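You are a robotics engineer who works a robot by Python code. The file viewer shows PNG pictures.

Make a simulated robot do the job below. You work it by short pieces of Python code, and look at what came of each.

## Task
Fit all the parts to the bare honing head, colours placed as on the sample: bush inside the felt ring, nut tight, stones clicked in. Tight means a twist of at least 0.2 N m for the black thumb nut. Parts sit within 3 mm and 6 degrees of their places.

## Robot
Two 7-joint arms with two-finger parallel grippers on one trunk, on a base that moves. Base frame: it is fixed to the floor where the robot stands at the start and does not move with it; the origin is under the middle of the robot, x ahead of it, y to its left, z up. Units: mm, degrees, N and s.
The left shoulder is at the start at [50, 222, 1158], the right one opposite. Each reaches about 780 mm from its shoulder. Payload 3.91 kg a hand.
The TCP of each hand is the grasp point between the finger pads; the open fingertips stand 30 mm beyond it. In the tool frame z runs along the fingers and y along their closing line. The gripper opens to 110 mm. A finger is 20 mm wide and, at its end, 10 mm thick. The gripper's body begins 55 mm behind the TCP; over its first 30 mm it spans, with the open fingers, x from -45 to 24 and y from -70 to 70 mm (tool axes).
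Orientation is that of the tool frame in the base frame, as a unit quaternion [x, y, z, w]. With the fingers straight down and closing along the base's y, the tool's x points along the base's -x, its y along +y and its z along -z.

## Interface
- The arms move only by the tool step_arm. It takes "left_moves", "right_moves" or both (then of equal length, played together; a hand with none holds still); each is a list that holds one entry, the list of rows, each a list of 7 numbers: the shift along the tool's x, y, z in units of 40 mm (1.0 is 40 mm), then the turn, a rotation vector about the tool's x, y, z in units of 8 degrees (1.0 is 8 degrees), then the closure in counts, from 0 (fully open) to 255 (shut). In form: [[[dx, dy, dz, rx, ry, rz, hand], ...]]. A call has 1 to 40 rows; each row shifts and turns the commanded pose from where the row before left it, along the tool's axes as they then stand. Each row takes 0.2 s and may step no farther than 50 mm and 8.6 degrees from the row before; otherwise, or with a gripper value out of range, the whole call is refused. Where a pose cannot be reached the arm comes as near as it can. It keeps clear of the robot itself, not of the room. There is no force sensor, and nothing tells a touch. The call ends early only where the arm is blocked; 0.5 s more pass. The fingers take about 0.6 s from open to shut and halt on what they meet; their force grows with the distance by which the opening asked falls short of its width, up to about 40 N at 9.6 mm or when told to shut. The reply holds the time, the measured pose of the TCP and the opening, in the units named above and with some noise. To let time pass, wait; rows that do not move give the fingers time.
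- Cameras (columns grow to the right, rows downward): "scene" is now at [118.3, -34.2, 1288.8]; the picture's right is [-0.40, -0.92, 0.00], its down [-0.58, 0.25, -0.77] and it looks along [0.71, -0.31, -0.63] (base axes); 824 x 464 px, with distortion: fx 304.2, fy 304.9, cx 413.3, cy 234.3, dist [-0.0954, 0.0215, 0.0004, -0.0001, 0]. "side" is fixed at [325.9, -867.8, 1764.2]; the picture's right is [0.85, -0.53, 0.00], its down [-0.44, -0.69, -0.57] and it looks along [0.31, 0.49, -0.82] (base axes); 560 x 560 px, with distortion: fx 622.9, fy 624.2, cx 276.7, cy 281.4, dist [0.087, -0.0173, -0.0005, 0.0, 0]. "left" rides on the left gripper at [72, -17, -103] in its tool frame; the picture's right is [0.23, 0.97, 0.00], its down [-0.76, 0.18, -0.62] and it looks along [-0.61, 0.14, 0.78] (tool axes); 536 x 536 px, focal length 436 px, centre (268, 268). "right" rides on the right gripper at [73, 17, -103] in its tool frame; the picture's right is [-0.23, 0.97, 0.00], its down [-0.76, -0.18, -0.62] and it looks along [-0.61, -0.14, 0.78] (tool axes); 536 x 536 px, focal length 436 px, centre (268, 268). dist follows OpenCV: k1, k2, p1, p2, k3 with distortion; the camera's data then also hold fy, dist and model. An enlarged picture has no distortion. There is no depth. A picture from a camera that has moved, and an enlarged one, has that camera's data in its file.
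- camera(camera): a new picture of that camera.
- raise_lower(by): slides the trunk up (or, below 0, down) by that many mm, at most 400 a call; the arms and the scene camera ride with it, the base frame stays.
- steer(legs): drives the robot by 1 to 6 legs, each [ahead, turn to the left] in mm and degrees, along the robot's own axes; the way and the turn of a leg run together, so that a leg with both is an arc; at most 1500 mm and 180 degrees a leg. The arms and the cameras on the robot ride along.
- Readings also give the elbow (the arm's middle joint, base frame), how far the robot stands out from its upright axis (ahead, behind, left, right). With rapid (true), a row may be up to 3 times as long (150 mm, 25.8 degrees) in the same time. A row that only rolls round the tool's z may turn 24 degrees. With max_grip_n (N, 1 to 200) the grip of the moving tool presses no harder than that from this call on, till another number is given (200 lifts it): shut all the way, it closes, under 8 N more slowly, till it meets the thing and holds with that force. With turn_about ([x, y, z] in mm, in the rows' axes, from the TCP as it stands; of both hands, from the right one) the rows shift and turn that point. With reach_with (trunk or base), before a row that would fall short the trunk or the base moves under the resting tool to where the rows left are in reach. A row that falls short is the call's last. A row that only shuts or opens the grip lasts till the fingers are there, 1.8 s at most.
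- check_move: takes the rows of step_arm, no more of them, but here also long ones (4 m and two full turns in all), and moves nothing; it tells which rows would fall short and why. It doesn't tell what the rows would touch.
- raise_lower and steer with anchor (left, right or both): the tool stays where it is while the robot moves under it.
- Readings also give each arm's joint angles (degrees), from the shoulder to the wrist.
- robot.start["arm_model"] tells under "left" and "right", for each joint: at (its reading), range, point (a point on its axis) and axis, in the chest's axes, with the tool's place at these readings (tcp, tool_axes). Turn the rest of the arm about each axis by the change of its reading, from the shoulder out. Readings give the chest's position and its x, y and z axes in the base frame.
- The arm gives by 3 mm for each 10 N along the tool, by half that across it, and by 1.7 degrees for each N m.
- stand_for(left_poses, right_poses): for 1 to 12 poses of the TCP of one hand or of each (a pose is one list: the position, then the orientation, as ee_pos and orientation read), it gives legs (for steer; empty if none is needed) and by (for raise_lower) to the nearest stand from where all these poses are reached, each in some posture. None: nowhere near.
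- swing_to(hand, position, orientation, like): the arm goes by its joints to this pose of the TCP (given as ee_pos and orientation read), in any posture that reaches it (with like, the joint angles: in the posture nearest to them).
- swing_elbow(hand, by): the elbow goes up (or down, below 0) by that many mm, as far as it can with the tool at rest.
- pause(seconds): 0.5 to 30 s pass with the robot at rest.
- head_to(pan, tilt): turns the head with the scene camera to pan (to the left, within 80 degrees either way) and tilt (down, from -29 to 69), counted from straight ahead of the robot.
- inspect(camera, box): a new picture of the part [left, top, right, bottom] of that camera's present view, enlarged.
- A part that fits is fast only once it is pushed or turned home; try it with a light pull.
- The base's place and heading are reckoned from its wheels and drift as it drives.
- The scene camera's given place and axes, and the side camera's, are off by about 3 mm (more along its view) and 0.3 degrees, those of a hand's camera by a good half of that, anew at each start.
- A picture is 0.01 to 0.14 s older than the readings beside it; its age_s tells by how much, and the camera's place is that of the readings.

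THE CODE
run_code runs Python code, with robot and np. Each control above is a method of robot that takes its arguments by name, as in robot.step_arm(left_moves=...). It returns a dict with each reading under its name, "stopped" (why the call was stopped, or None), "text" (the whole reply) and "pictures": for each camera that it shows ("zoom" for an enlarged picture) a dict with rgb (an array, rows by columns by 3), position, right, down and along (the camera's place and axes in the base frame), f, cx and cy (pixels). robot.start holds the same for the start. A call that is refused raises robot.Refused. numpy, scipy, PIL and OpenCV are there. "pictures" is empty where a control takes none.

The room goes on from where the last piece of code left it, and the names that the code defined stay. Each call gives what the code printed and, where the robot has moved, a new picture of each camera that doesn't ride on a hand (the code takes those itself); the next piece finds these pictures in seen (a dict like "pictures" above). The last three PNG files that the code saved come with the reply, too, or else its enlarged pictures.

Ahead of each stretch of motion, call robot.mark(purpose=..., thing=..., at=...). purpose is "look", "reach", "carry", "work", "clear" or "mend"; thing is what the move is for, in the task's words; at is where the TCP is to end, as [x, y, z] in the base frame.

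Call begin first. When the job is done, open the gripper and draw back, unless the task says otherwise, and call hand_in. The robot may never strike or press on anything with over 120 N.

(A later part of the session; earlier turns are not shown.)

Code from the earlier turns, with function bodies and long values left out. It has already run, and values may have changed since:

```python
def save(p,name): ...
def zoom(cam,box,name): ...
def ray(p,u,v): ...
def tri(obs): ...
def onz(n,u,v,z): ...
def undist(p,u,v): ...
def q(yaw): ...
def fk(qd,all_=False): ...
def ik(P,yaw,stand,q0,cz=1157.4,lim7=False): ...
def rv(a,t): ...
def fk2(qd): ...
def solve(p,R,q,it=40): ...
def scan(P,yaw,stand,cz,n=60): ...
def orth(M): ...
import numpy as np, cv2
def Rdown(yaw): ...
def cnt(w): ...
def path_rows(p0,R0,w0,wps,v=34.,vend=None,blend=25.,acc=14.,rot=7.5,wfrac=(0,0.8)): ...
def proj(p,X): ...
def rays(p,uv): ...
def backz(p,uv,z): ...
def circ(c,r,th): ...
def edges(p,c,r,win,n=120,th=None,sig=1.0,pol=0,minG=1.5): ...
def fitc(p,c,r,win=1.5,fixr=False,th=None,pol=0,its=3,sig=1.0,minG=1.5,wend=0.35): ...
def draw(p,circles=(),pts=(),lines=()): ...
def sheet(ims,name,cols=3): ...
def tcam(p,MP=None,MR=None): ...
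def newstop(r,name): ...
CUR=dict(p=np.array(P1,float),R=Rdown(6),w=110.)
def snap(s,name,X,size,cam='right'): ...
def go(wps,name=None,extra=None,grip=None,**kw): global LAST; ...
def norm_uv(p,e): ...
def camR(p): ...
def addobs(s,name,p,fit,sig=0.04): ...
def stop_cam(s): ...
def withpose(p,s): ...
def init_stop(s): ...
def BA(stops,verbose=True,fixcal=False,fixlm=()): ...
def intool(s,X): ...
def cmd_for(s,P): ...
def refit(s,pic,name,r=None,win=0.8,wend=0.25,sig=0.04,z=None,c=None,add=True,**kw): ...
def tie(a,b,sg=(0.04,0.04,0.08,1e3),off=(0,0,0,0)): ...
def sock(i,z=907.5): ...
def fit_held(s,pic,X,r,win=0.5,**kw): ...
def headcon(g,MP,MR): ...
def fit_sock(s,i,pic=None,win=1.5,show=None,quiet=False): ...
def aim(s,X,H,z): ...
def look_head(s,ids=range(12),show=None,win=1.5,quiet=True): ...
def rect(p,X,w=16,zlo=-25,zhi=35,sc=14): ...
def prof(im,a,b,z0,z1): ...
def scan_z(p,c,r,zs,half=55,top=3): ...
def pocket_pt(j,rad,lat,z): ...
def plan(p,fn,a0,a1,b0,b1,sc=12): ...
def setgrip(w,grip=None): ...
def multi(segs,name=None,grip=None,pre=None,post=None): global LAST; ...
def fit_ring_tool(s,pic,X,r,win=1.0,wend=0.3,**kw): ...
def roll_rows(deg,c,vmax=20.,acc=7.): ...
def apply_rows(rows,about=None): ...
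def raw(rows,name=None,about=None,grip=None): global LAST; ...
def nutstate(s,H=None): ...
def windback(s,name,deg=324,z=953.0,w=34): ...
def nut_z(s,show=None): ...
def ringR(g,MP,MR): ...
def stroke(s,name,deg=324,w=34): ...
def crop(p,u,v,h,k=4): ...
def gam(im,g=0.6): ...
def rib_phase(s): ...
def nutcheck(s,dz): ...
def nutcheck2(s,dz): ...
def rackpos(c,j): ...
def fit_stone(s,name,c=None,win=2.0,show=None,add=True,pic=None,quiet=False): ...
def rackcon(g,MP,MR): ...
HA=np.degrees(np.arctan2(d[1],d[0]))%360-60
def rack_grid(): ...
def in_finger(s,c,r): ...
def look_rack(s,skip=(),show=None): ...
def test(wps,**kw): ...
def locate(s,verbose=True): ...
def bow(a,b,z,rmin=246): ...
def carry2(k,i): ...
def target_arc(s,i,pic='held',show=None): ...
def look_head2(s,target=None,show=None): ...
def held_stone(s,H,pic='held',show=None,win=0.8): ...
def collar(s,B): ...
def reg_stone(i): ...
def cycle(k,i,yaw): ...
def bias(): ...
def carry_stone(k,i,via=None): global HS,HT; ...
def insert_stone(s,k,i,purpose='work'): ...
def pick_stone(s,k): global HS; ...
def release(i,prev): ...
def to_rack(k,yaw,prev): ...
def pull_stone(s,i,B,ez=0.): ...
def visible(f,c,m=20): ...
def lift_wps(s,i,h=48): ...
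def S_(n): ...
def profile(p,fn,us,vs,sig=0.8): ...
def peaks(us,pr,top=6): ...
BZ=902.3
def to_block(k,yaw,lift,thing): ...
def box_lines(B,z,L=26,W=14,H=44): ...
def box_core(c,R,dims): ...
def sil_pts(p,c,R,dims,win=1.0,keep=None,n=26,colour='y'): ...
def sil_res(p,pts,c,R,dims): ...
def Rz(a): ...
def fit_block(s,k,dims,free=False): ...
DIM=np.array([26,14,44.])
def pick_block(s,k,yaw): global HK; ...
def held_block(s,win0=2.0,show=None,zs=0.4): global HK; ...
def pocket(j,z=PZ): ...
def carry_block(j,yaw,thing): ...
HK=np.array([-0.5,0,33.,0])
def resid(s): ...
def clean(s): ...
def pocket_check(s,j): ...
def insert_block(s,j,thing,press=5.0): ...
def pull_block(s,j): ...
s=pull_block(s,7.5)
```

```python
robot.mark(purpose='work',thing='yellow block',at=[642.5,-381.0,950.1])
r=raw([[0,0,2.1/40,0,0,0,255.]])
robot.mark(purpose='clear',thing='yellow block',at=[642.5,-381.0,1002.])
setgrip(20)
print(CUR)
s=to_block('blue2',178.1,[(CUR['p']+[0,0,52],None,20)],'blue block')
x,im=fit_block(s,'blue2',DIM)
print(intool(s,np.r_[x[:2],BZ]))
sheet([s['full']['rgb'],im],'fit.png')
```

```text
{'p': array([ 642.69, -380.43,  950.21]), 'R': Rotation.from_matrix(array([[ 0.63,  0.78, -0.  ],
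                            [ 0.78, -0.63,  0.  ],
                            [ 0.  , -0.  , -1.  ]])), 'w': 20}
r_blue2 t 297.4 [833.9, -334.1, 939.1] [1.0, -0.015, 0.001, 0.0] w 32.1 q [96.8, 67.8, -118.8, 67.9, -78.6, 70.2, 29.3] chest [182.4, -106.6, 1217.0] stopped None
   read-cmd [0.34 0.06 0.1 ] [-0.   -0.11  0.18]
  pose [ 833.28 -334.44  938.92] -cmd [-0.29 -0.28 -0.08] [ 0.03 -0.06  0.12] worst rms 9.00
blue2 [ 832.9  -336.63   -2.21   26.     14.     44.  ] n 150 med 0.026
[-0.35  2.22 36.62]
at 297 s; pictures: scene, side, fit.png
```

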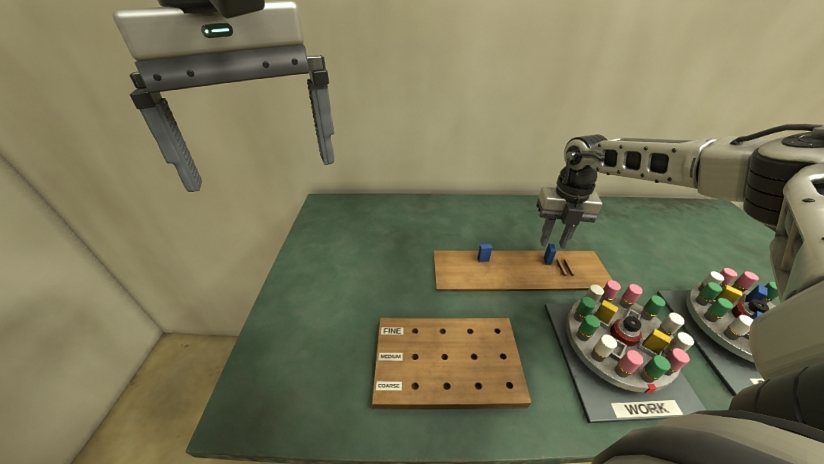

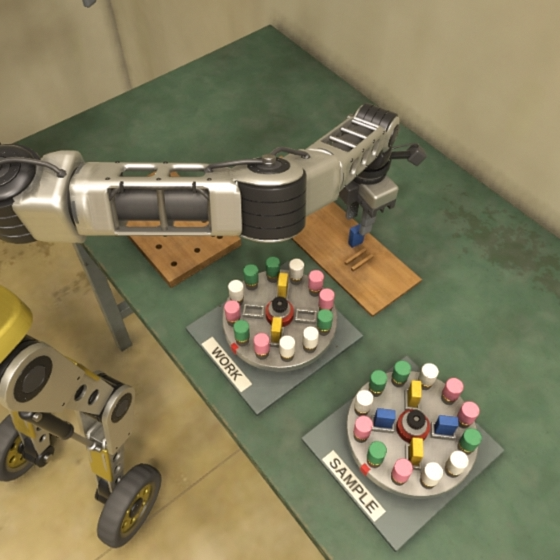

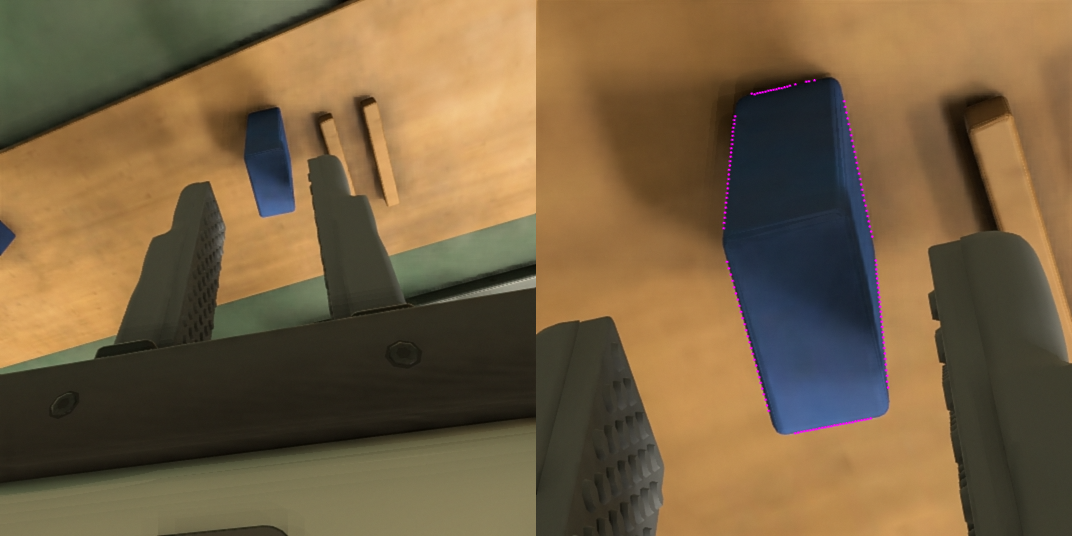

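```python
s=pick_block(s,'blue2',178.1);HKZ=HK[2];ims_=[];held_block(s,show=ims_)
sheet([s['full']['rgb']]+ims_,'fit.png')
```

```text
blue2 [ 832.9  -336.63   -2.21   26.     14.     44.  ] n 150 med 0.026
g_blue2 t 299.1 [832.6, -337.7, 912.1] [1.0, -0.02, 0.001, -0.002] w 12.8 q [92.5, 66.7, -118.8, 65.9, -77.4, 66.3, 28.6] chest [182.3, -106.5, 1217.0] stopped None
   read-cmd [-0.58 -1.35 -0.08] [ 0.23 -0.12 -0.09]
  pose [ 832.68 -337.39  911.53] -cmd [-0.51 -1.04 -0.64] [ 0.16 -0.07 -0.12] worst rms 9.00
  block in tool [ 1.13  0.12 30.76  0.35] {(4, 5): (40, -0.09), (2, 0): (25, 0.03), (5, 7): (39, 0.05)}
at 299 s; pictures: scene, side, fit.png
```

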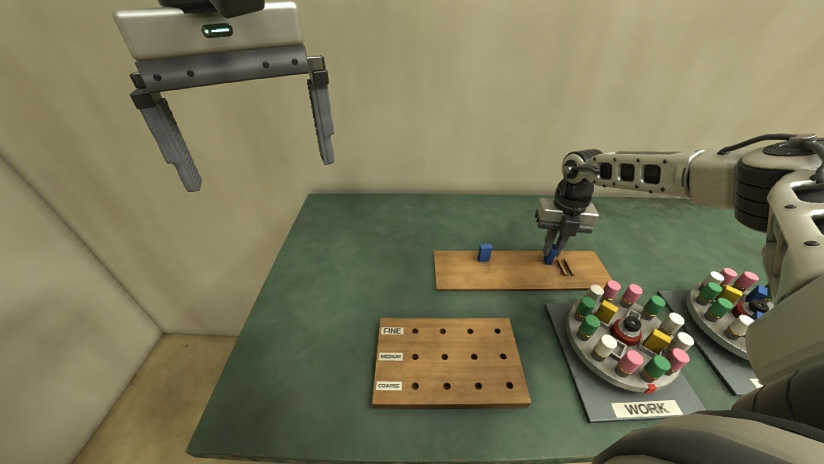

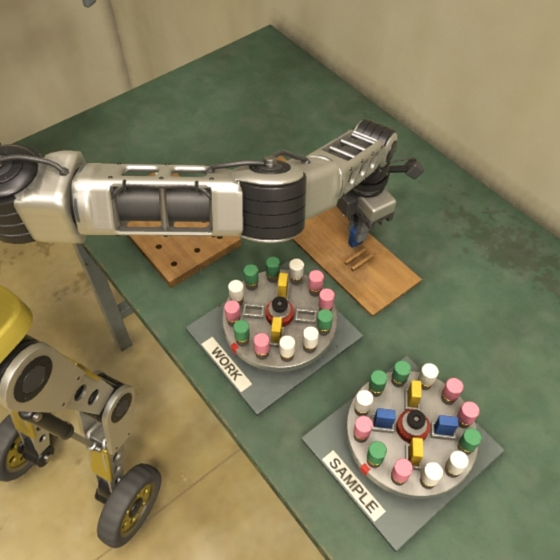

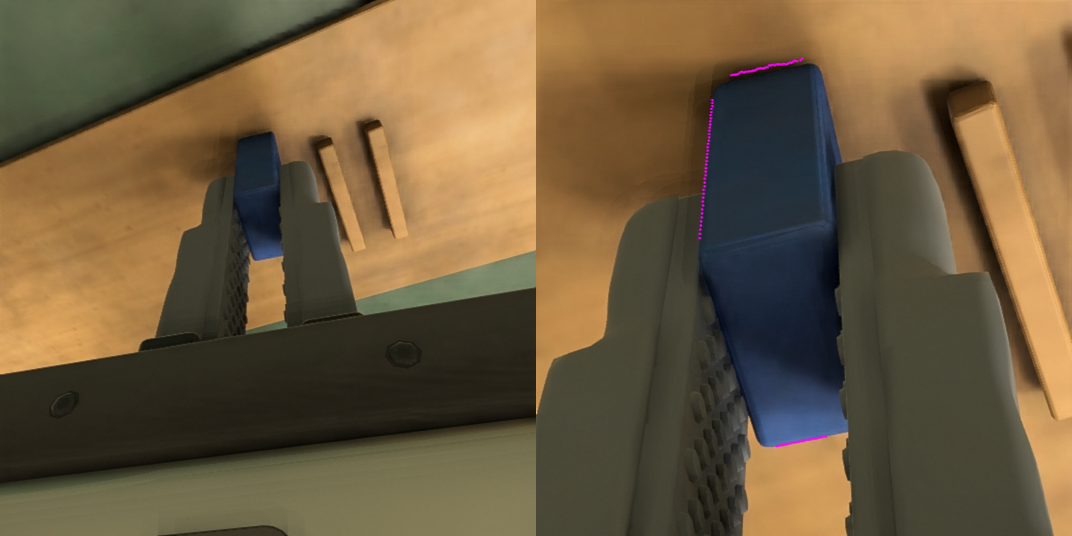

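```python
print(HKZ)
s=carry_block(4.5,HA-45,'blue block');clean(s)
sheet([pocket_check(s,4.5)],'pk.png')
```

```text
31.23378403178822
h_b4.5 t 302.5 [649.1, -440.3, 962.8] [0.944, -0.33, 0.001, -0.002] w 12.7 q [117.0, 116.5, -118.7, 112.4, -102.4, 90.5, 67.3] chest [181.5, -106.8, 1216.3] stopped None
   read-cmd [ 0.12 -1.2   0.14] [ 0.18 -0.18  0.29]
  head marks ['t2', 't3', 't4', 't5', 't6']
  pose [ 648.6  -440.06  963.38] -cmd [-0.38 -0.96  0.73] [ 0.14 -0.18  0.17] worst rms 0.12
  block in tool [ 0.19 -0.01 31.64 -0.11] {(4, 5): (39, 0.01), (2, 0): (26, -0.03), (5, 7): (40, -0.01), (7, 3): (18, -0.24)}
  pocket in tool [ 1.24  0.27 57.48] foot [ 0.15 -0.01 53.64]
  drop t6 {'t2': 0.04, 't3': 0.06, 't4': 0.06, 't5': 0.07, 't6': 0.12}
  pose [ 648.57 -440.05  963.29] -cmd [-0.42 -0.95  0.63] [ 0.14 -0.14  0.19] worst rms 0.06
at 303 s; pictures: scene, side, fit.png, pk.png
```

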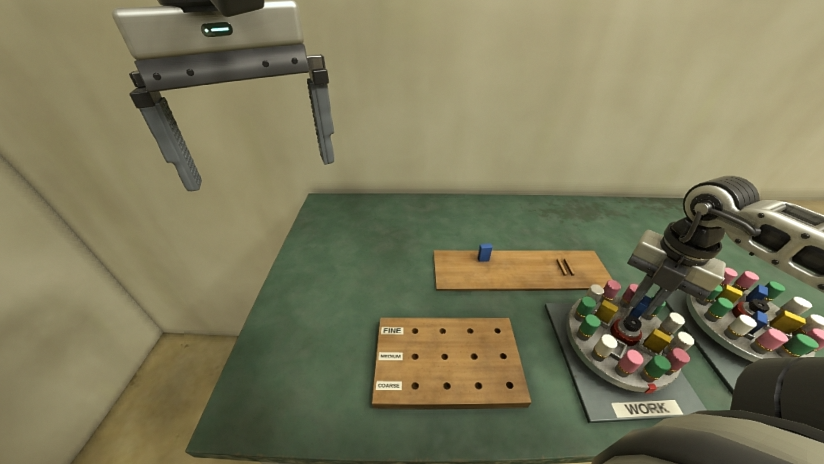

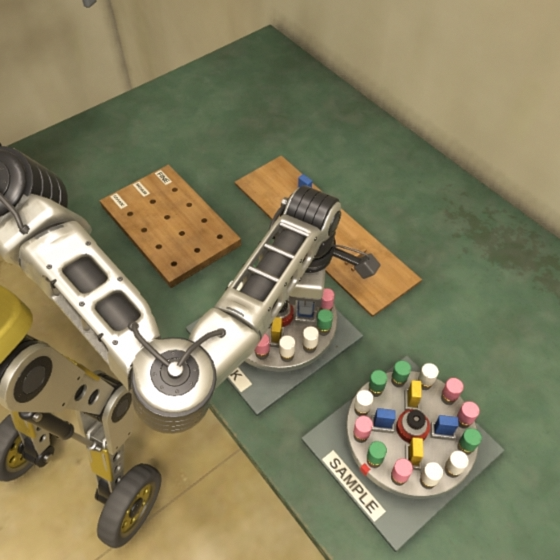

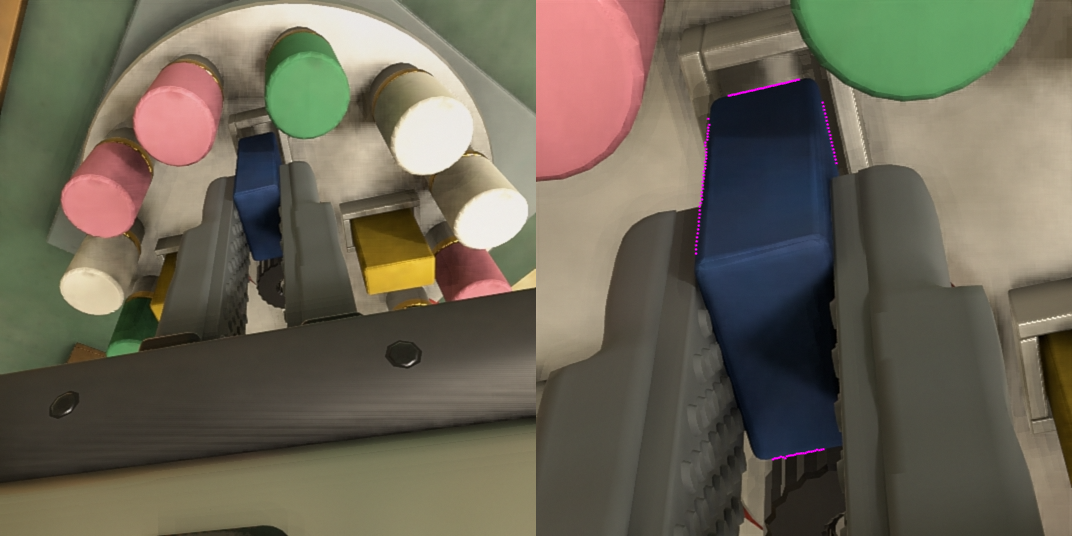

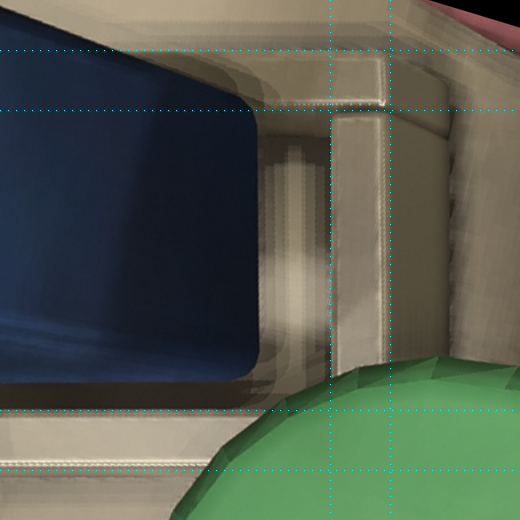

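```python
s=insert_block(s,4.5,'blue block',press=2.5)
```

```text
correction [ 0.76 -0.9  -8.95]
  entered, lag -0.8 z offset 0.2
p_b4.5 t 304.9 [650.8, -440.2, 949.8] [0.944, -0.33, 0.002, 0.0] w 12.7 q [116.2, 116.0, -120.9, 111.4, -103.1, 87.4, 67.3] chest [181.0, -106.9, 1215.2] stopped None
   read-cmd [ 1.06 -0.2   2.63] [-0.08 -0.22  0.29]
  head marks ['t3', 't4', 't5', 't6']
  pose [ 649.54 -440.68  950.05] -cmd [-0.2  -0.68  2.88] [ 0.03 -0.25  0.17] worst rms 0.13
  drop t6 {'t3': 0.07, 't4': 0.05, 't5': 0.06, 't6': 0.13}
  pose [ 649.51 -440.68  949.98] -cmd [-0.23 -0.67  2.81] [ 0.03 -0.22  0.18] worst rms 0.06
  block in tool [ 0.36  0.06 31.54 -0.  ] {(4, 5): (38, -0.01), (2, 0): (25, -0.02), (5, 7): (40, -0.06), (7, 3): (15, -0.19)}
  seat error 0.14 press N 8.8 slip [ 0.17  0.07 -0.1   0.11]
at 305 s; pictures: scene, side, fit.png
```

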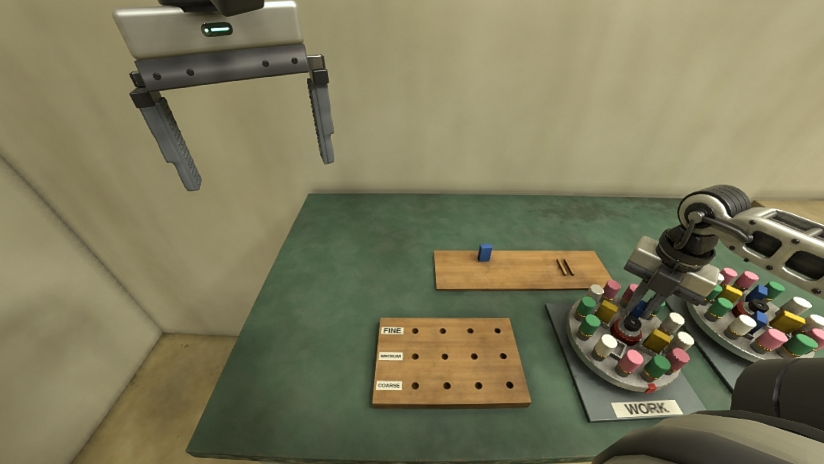

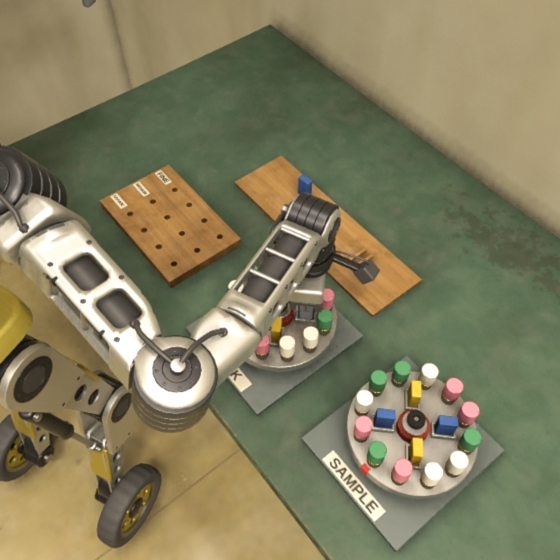

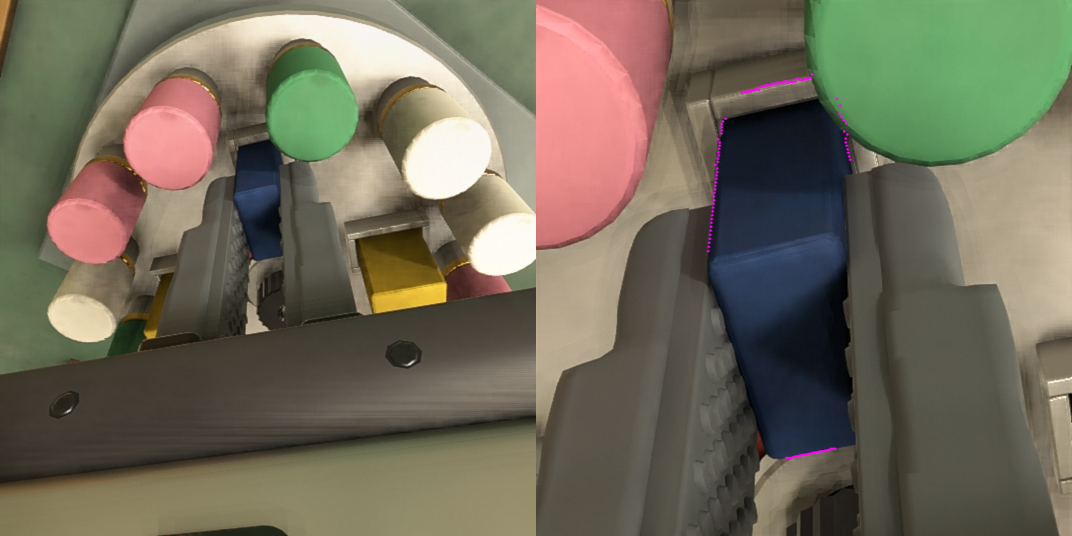

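```python
robot.mark(purpose='clear',thing='blue block',at=[649.5,-440.5,1001.])
r=raw([[0,0,-2.3/40,0,0,0,255.]])
setgrip(20)
s=to_block('blue1',103.3,[(CUR['p']+[0,0,52],None,20)],'blue block')
x,im=fit_block(s,'blue1',DIM)
print(intool(s,np.r_[x[:2],BZ]))
sheet([s['full']['rgb'],im],'fit.png')
```

```text
r_blue1 t 309.1 [820.7, -184.4, 939.8] [0.784, -0.621, -0.001, 0.0] w 32.0 q [98.4, 50.7, -122.1, 70.9, -75.7, 67.9, 122.5] chest [181.9, -107.1, 1213.6] stopped None
   read-cmd [ 0.05 -0.83  0.8 ] [ 0.07  0.09 -0.06]
  pose [ 820.62 -183.86  938.87] -cmd [-0.03 -0.29 -0.13] [ 0.13  0.05 -0.06] worst rms 9.00
blue1 [ 819.56 -184.26  102.1    26.     14.     44.  ] n 156 med 0.035
[ 0.23  1.11 36.57]
at 309 s; pictures: scene, side, fit.png
```

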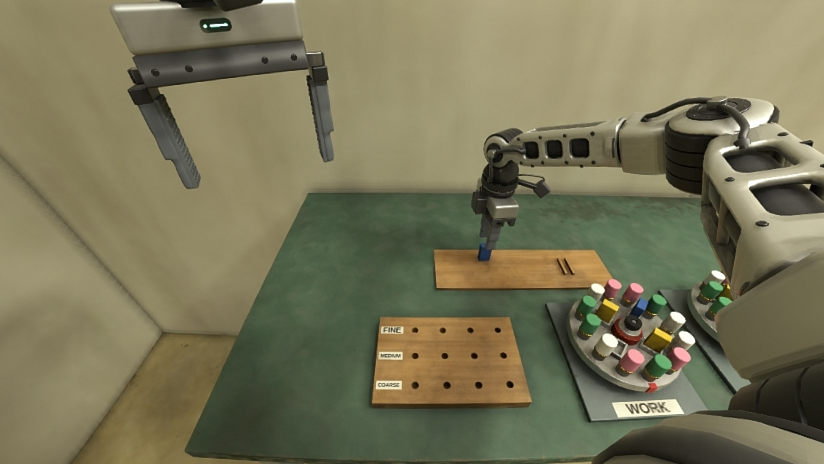

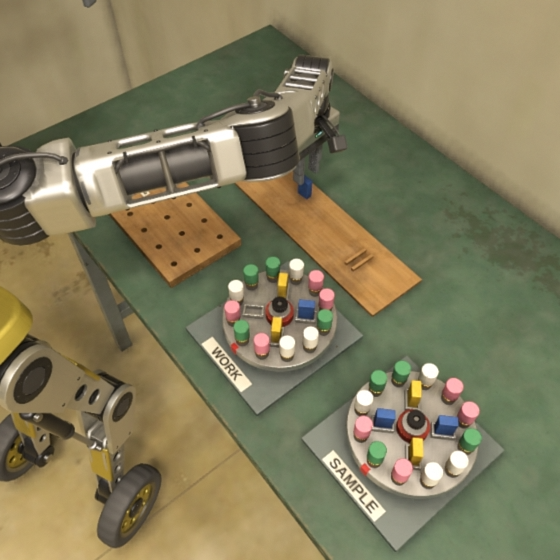

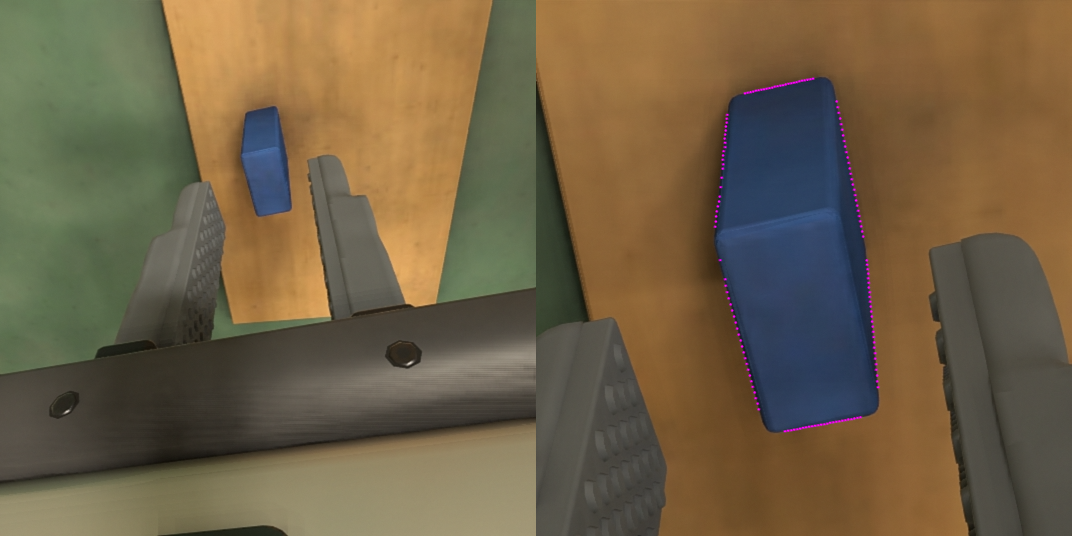

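```python
s=pick_block(s,'blue1',103.3);HKZ=HK[2];ims_=[];held_block(s,show=ims_)
sheet([s['full']['rgb']]+ims_,'fit.png');print(HKZ,pocket(10.5))
```

```text
blue1 [ 819.56 -184.26  102.1    26.     14.     44.  ] n 156 med 0.035
g_blue1 t 310.9 [819.4, -184.0, 911.5] [0.779, -0.627, 0.0, 0.001] w 12.7 q [94.8, 49.6, -122.1, 69.3, -75.9, 64.8, 123.3] chest [181.8, -107.1, 1213.6] stopped None
   read-cmd [-0.18 -0.03 -0.73] [-0.09  0.07  0.24]
  pose [ 819.11 -183.9   911.75] -cmd [-0.47  0.07 -0.48] [-0.01 -0.02  0.2 ] worst rms 9.00
  block in tool [ 0.94  0.05 31.45  0.05] {(4, 5): (39, 0.02), (2, 0): (26, -0.0), (5, 7): (40, 0.0)}
31.445712370536512 [ 582.58 -386.99  905.9 ]
at 311 s; pictures: scene, side, fit.png
```

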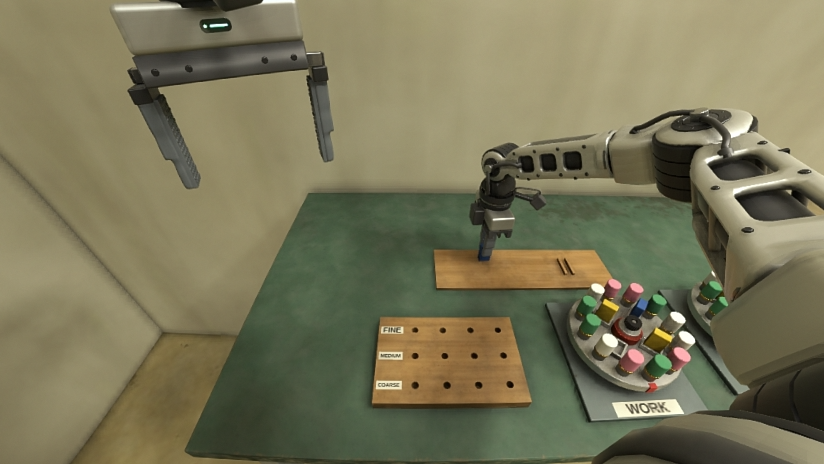

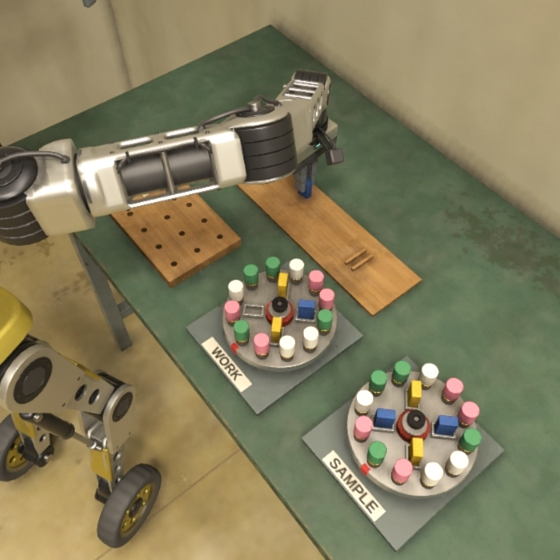

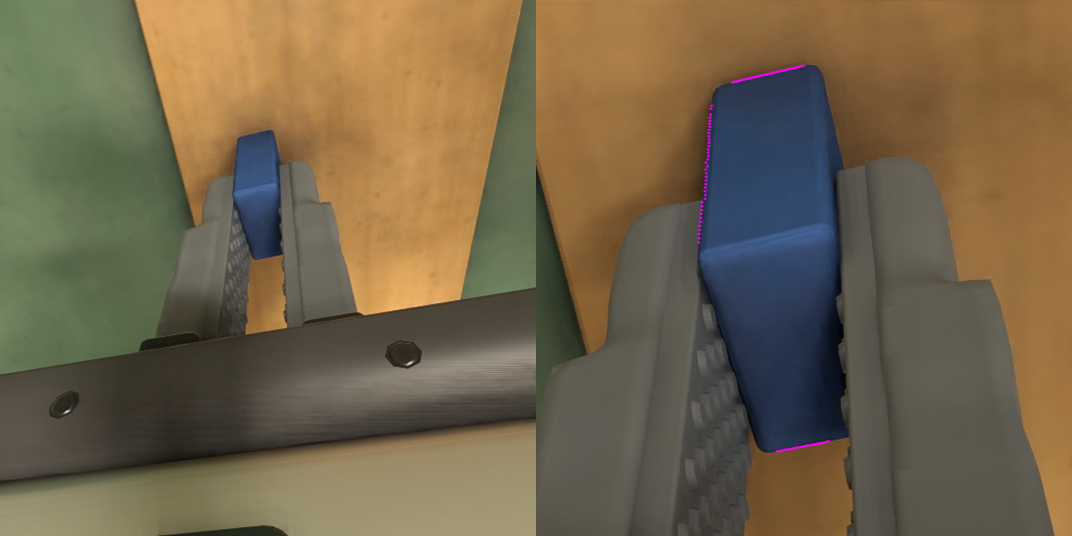

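```python
s=carry_block(10.5,HA-45,'blue block');clean(s)
print(intool(s,pocket(10.5)))
sheet([pocket_check(s,10.5)],'pk.png')
```

```text
h_b10.5 t 314.8 [582.5, -386.3, 962.2] [0.943, -0.332, -0.001, 0.001] w 12.7 q [112.3, 122.1, -118.1, 131.4, -104.5, 91.2, 80.9] chest [182.3, -106.2, 1214.1] stopped None
   read-cmd [ 0.26 -0.52 -1.15] [-0.07  0.15  0.03]
  head marks ['t0', 't1', 't8', 't9']
  + stud [0.   0.02]
  pose [ 581.52 -386.72  962.66] -cmd [-0.72 -0.94 -0.68] [ 0.09  0.12 -0.08] worst rms 0.19
  block in tool [ 1.01  0.05 31.41 -0.02] {(4, 5): (39, 0.07), (2, 0): (25, -0.01), (5, 7): (40, -0.01), (7, 3): (19, 0.28)}
  pocket in tool [ 1.14 -0.45 56.76] foot [ 1.    0.05 53.41]
  drop t9 {'t0': 0.05, 't1': 0.06, 't8': 0.06, 't9': 0.19, 'stud': 0.02}
  pose [ 581.51 -386.71  962.62] -cmd [-0.73 -0.93 -0.73] [ 0.05  0.11 -0.08] worst rms 0.06
[ 1.12 -0.47 56.71]
at 315 s; pictures: scene, side, fit.png, pk.png
```

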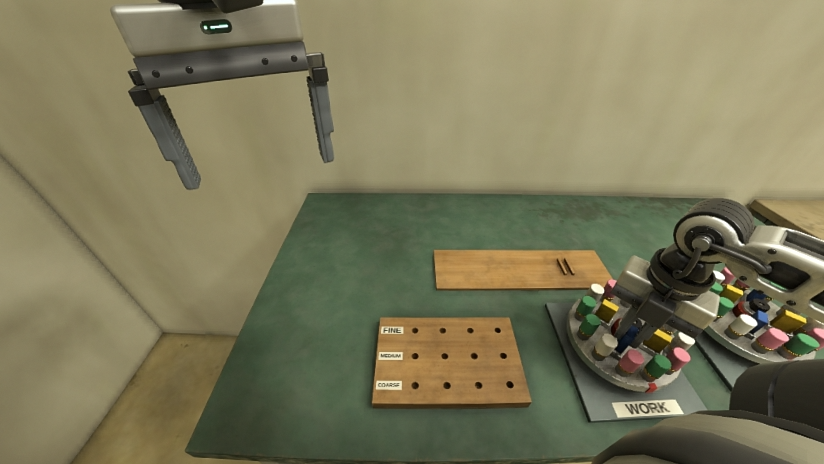

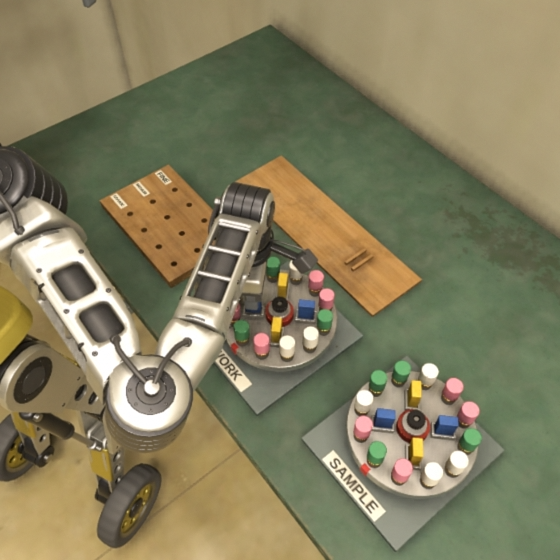

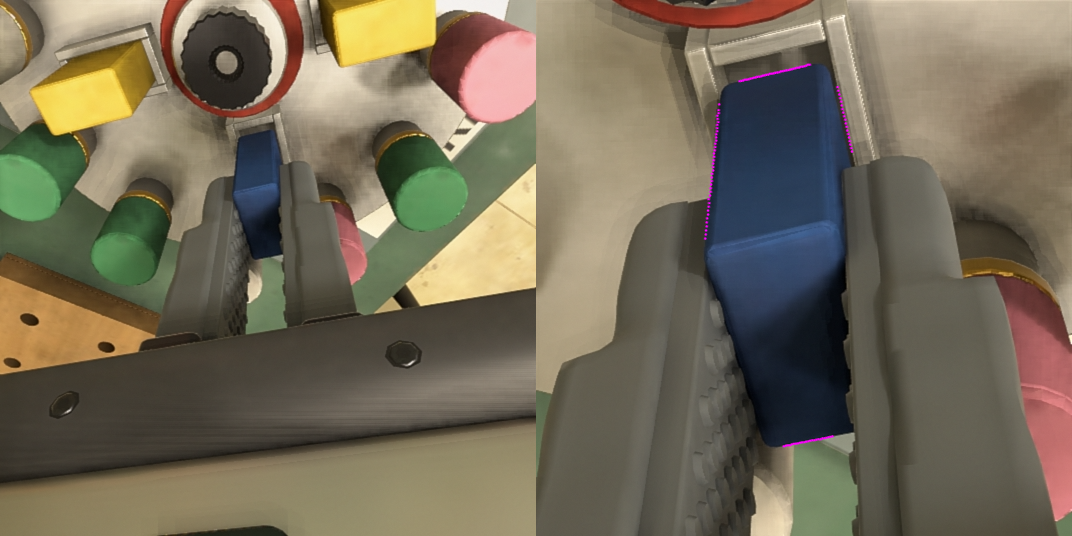

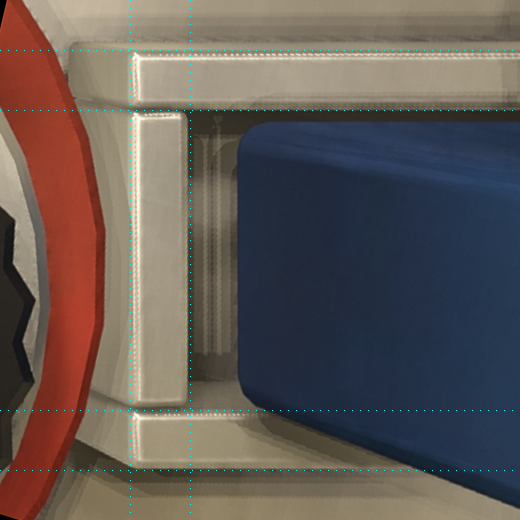

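```python
s=insert_block(s,10.5,'blue block',press=2.5)
```

```text
correction [ 0.42  0.33 -8.51]
  entered, lag 0.7 z offset -0.3
p_b10.5 t 317.2 [582.6, -386.2, 950.5] [0.943, -0.332, 0.0, 0.001] w 12.7 q [111.4, 121.6, -120.5, 130.6, -106.1, 88.3, 81.0] chest [181.9, -106.1, 1214.2] stopped None
   read-cmd [-0.06 -0.76  3.09] [-0.11  0.04  0.03]
  head marks ['t0', 't9']
  + stud [0.01 0.02]
  pose [ 581.86 -386.65  949.67] -cmd [-0.8  -1.21  2.26] [-0.09  0.07 -0.06] worst rms 0.08
  block in tool [ 0.97  0.03 31.46 -0.03] {(4, 5): (40, 0.04), (2, 0): (25, -0.01), (5, 7): (33, -0.04), (7, 3): (19, 0.02)}
  seat error 0.06 press N 8.5 slip [-0.04 -0.02  0.05 -0.01]
at 317 s; pictures: scene, side, fit.png
```

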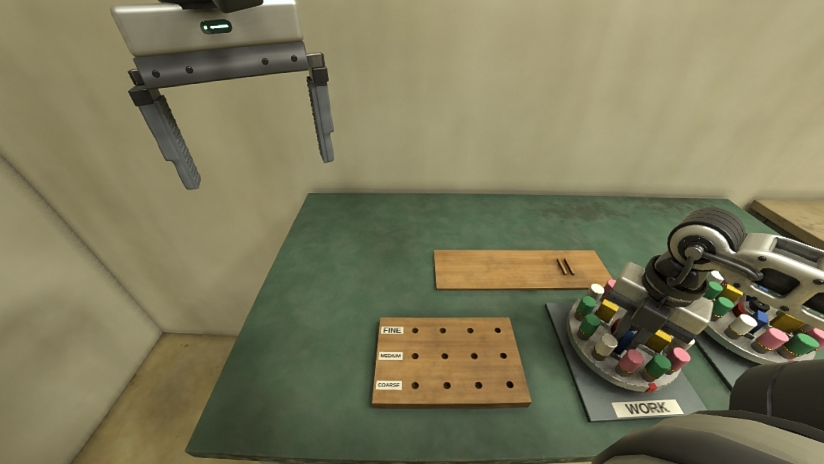

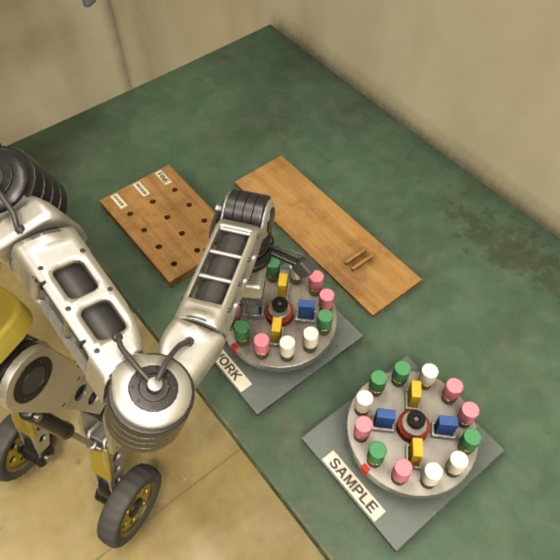

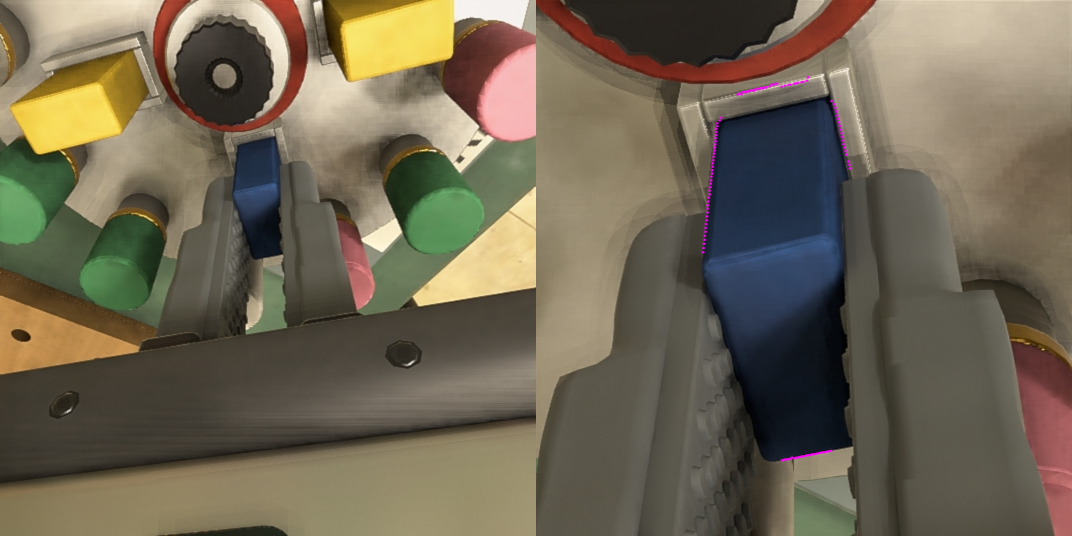

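```python
end=np.array([565.,-290.,1075.])
robot.mark(purpose='clear',thing='blue block',at=end.tolist())
r=raw([[0,0,-2.2/40,0,0,0,255.]])
setgrip(20)
s=go([(CUR['p']+[0,0,62],None,20),(end,None,110)],'end',blend=24,v=36,vend=7,acc=10)
a=robot.inspect(camera='side',box=[212,245,348,381])['pictures']['zoom']['rgb']
b=robot.inspect(camera='side',box=[340,352,490,502])['pictures']['zoom']['rgb']
sheet([a,b],'final.png')
c=robot.inspect(camera='scene',box=[555,260,824,411])['pictures']['zoom']['rgb']
sheet([c],'final2.png')
```

```text
end t 320.7 [565.4, -291.0, 1075.8] [0.943, -0.332, 0.001, 0.001] w 110.1 q [110.9, 101.6, -95.3, 140.9, -80.9, 102.8, 109.4] chest [182.4, -106.2, 1214.4] stopped None
   read-cmd [ 0.4 -1.   0.8] [-0.15 -0.07  0.03]
at 321 s; pictures: scene, side, final.png, final2.png
```

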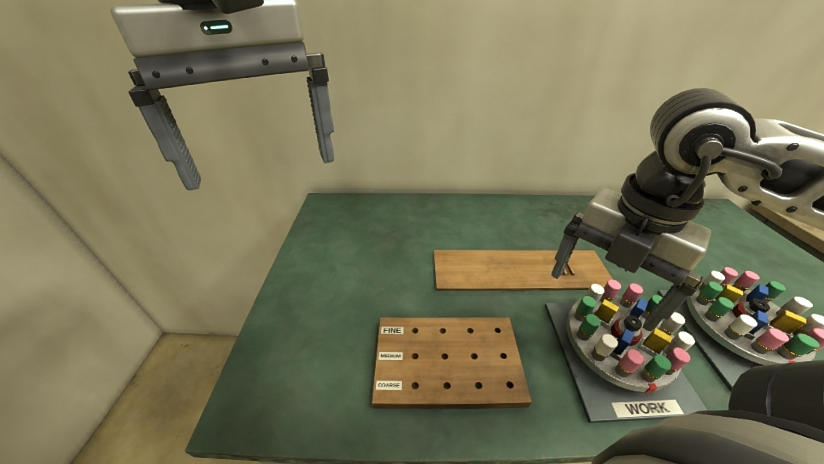

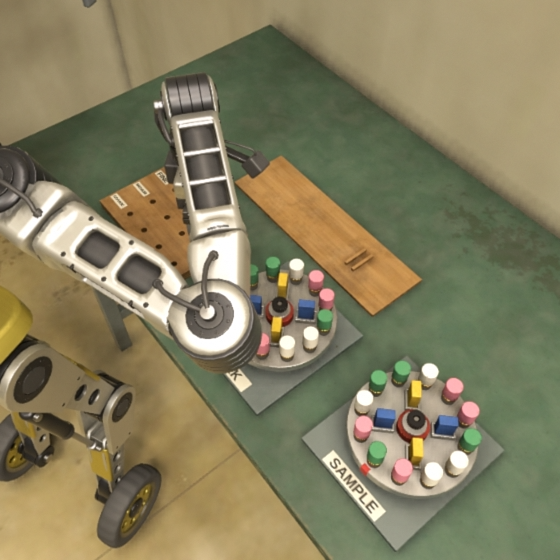

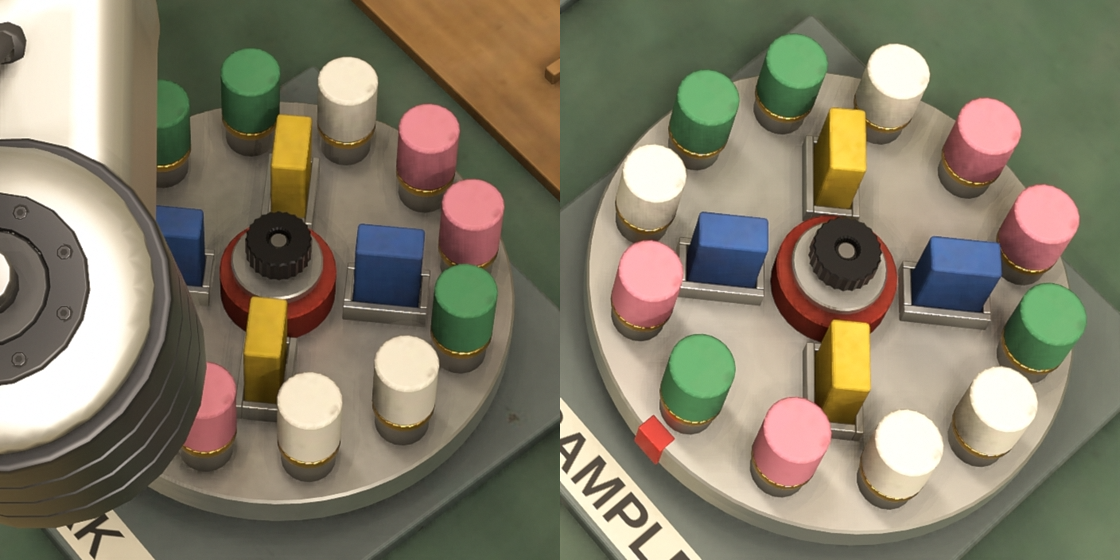

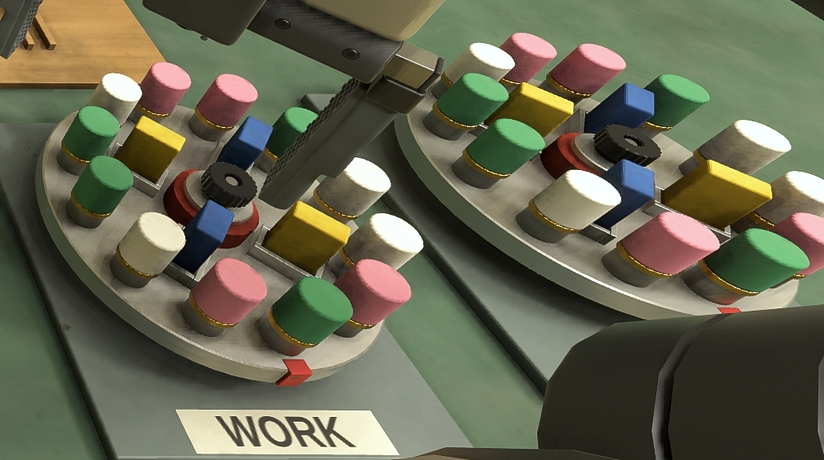

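```python
a=robot.inspect(camera='side',box=[255,284,305,334])['pictures']['zoom']['rgb']
b=robot.inspect(camera='side',box=[388,397,442,451])['pictures']['zoom']['rgb']
sheet([a,b],'stack.png')
```

```text
at 321 s; pictures: stack.png
```

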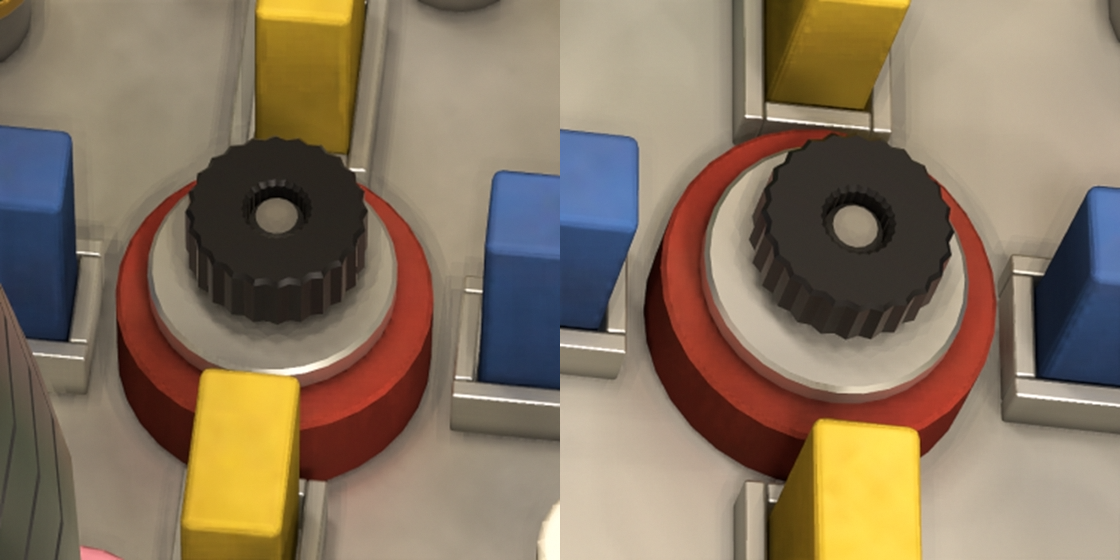

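Request:
hand_in()

```text
Handed in.
```

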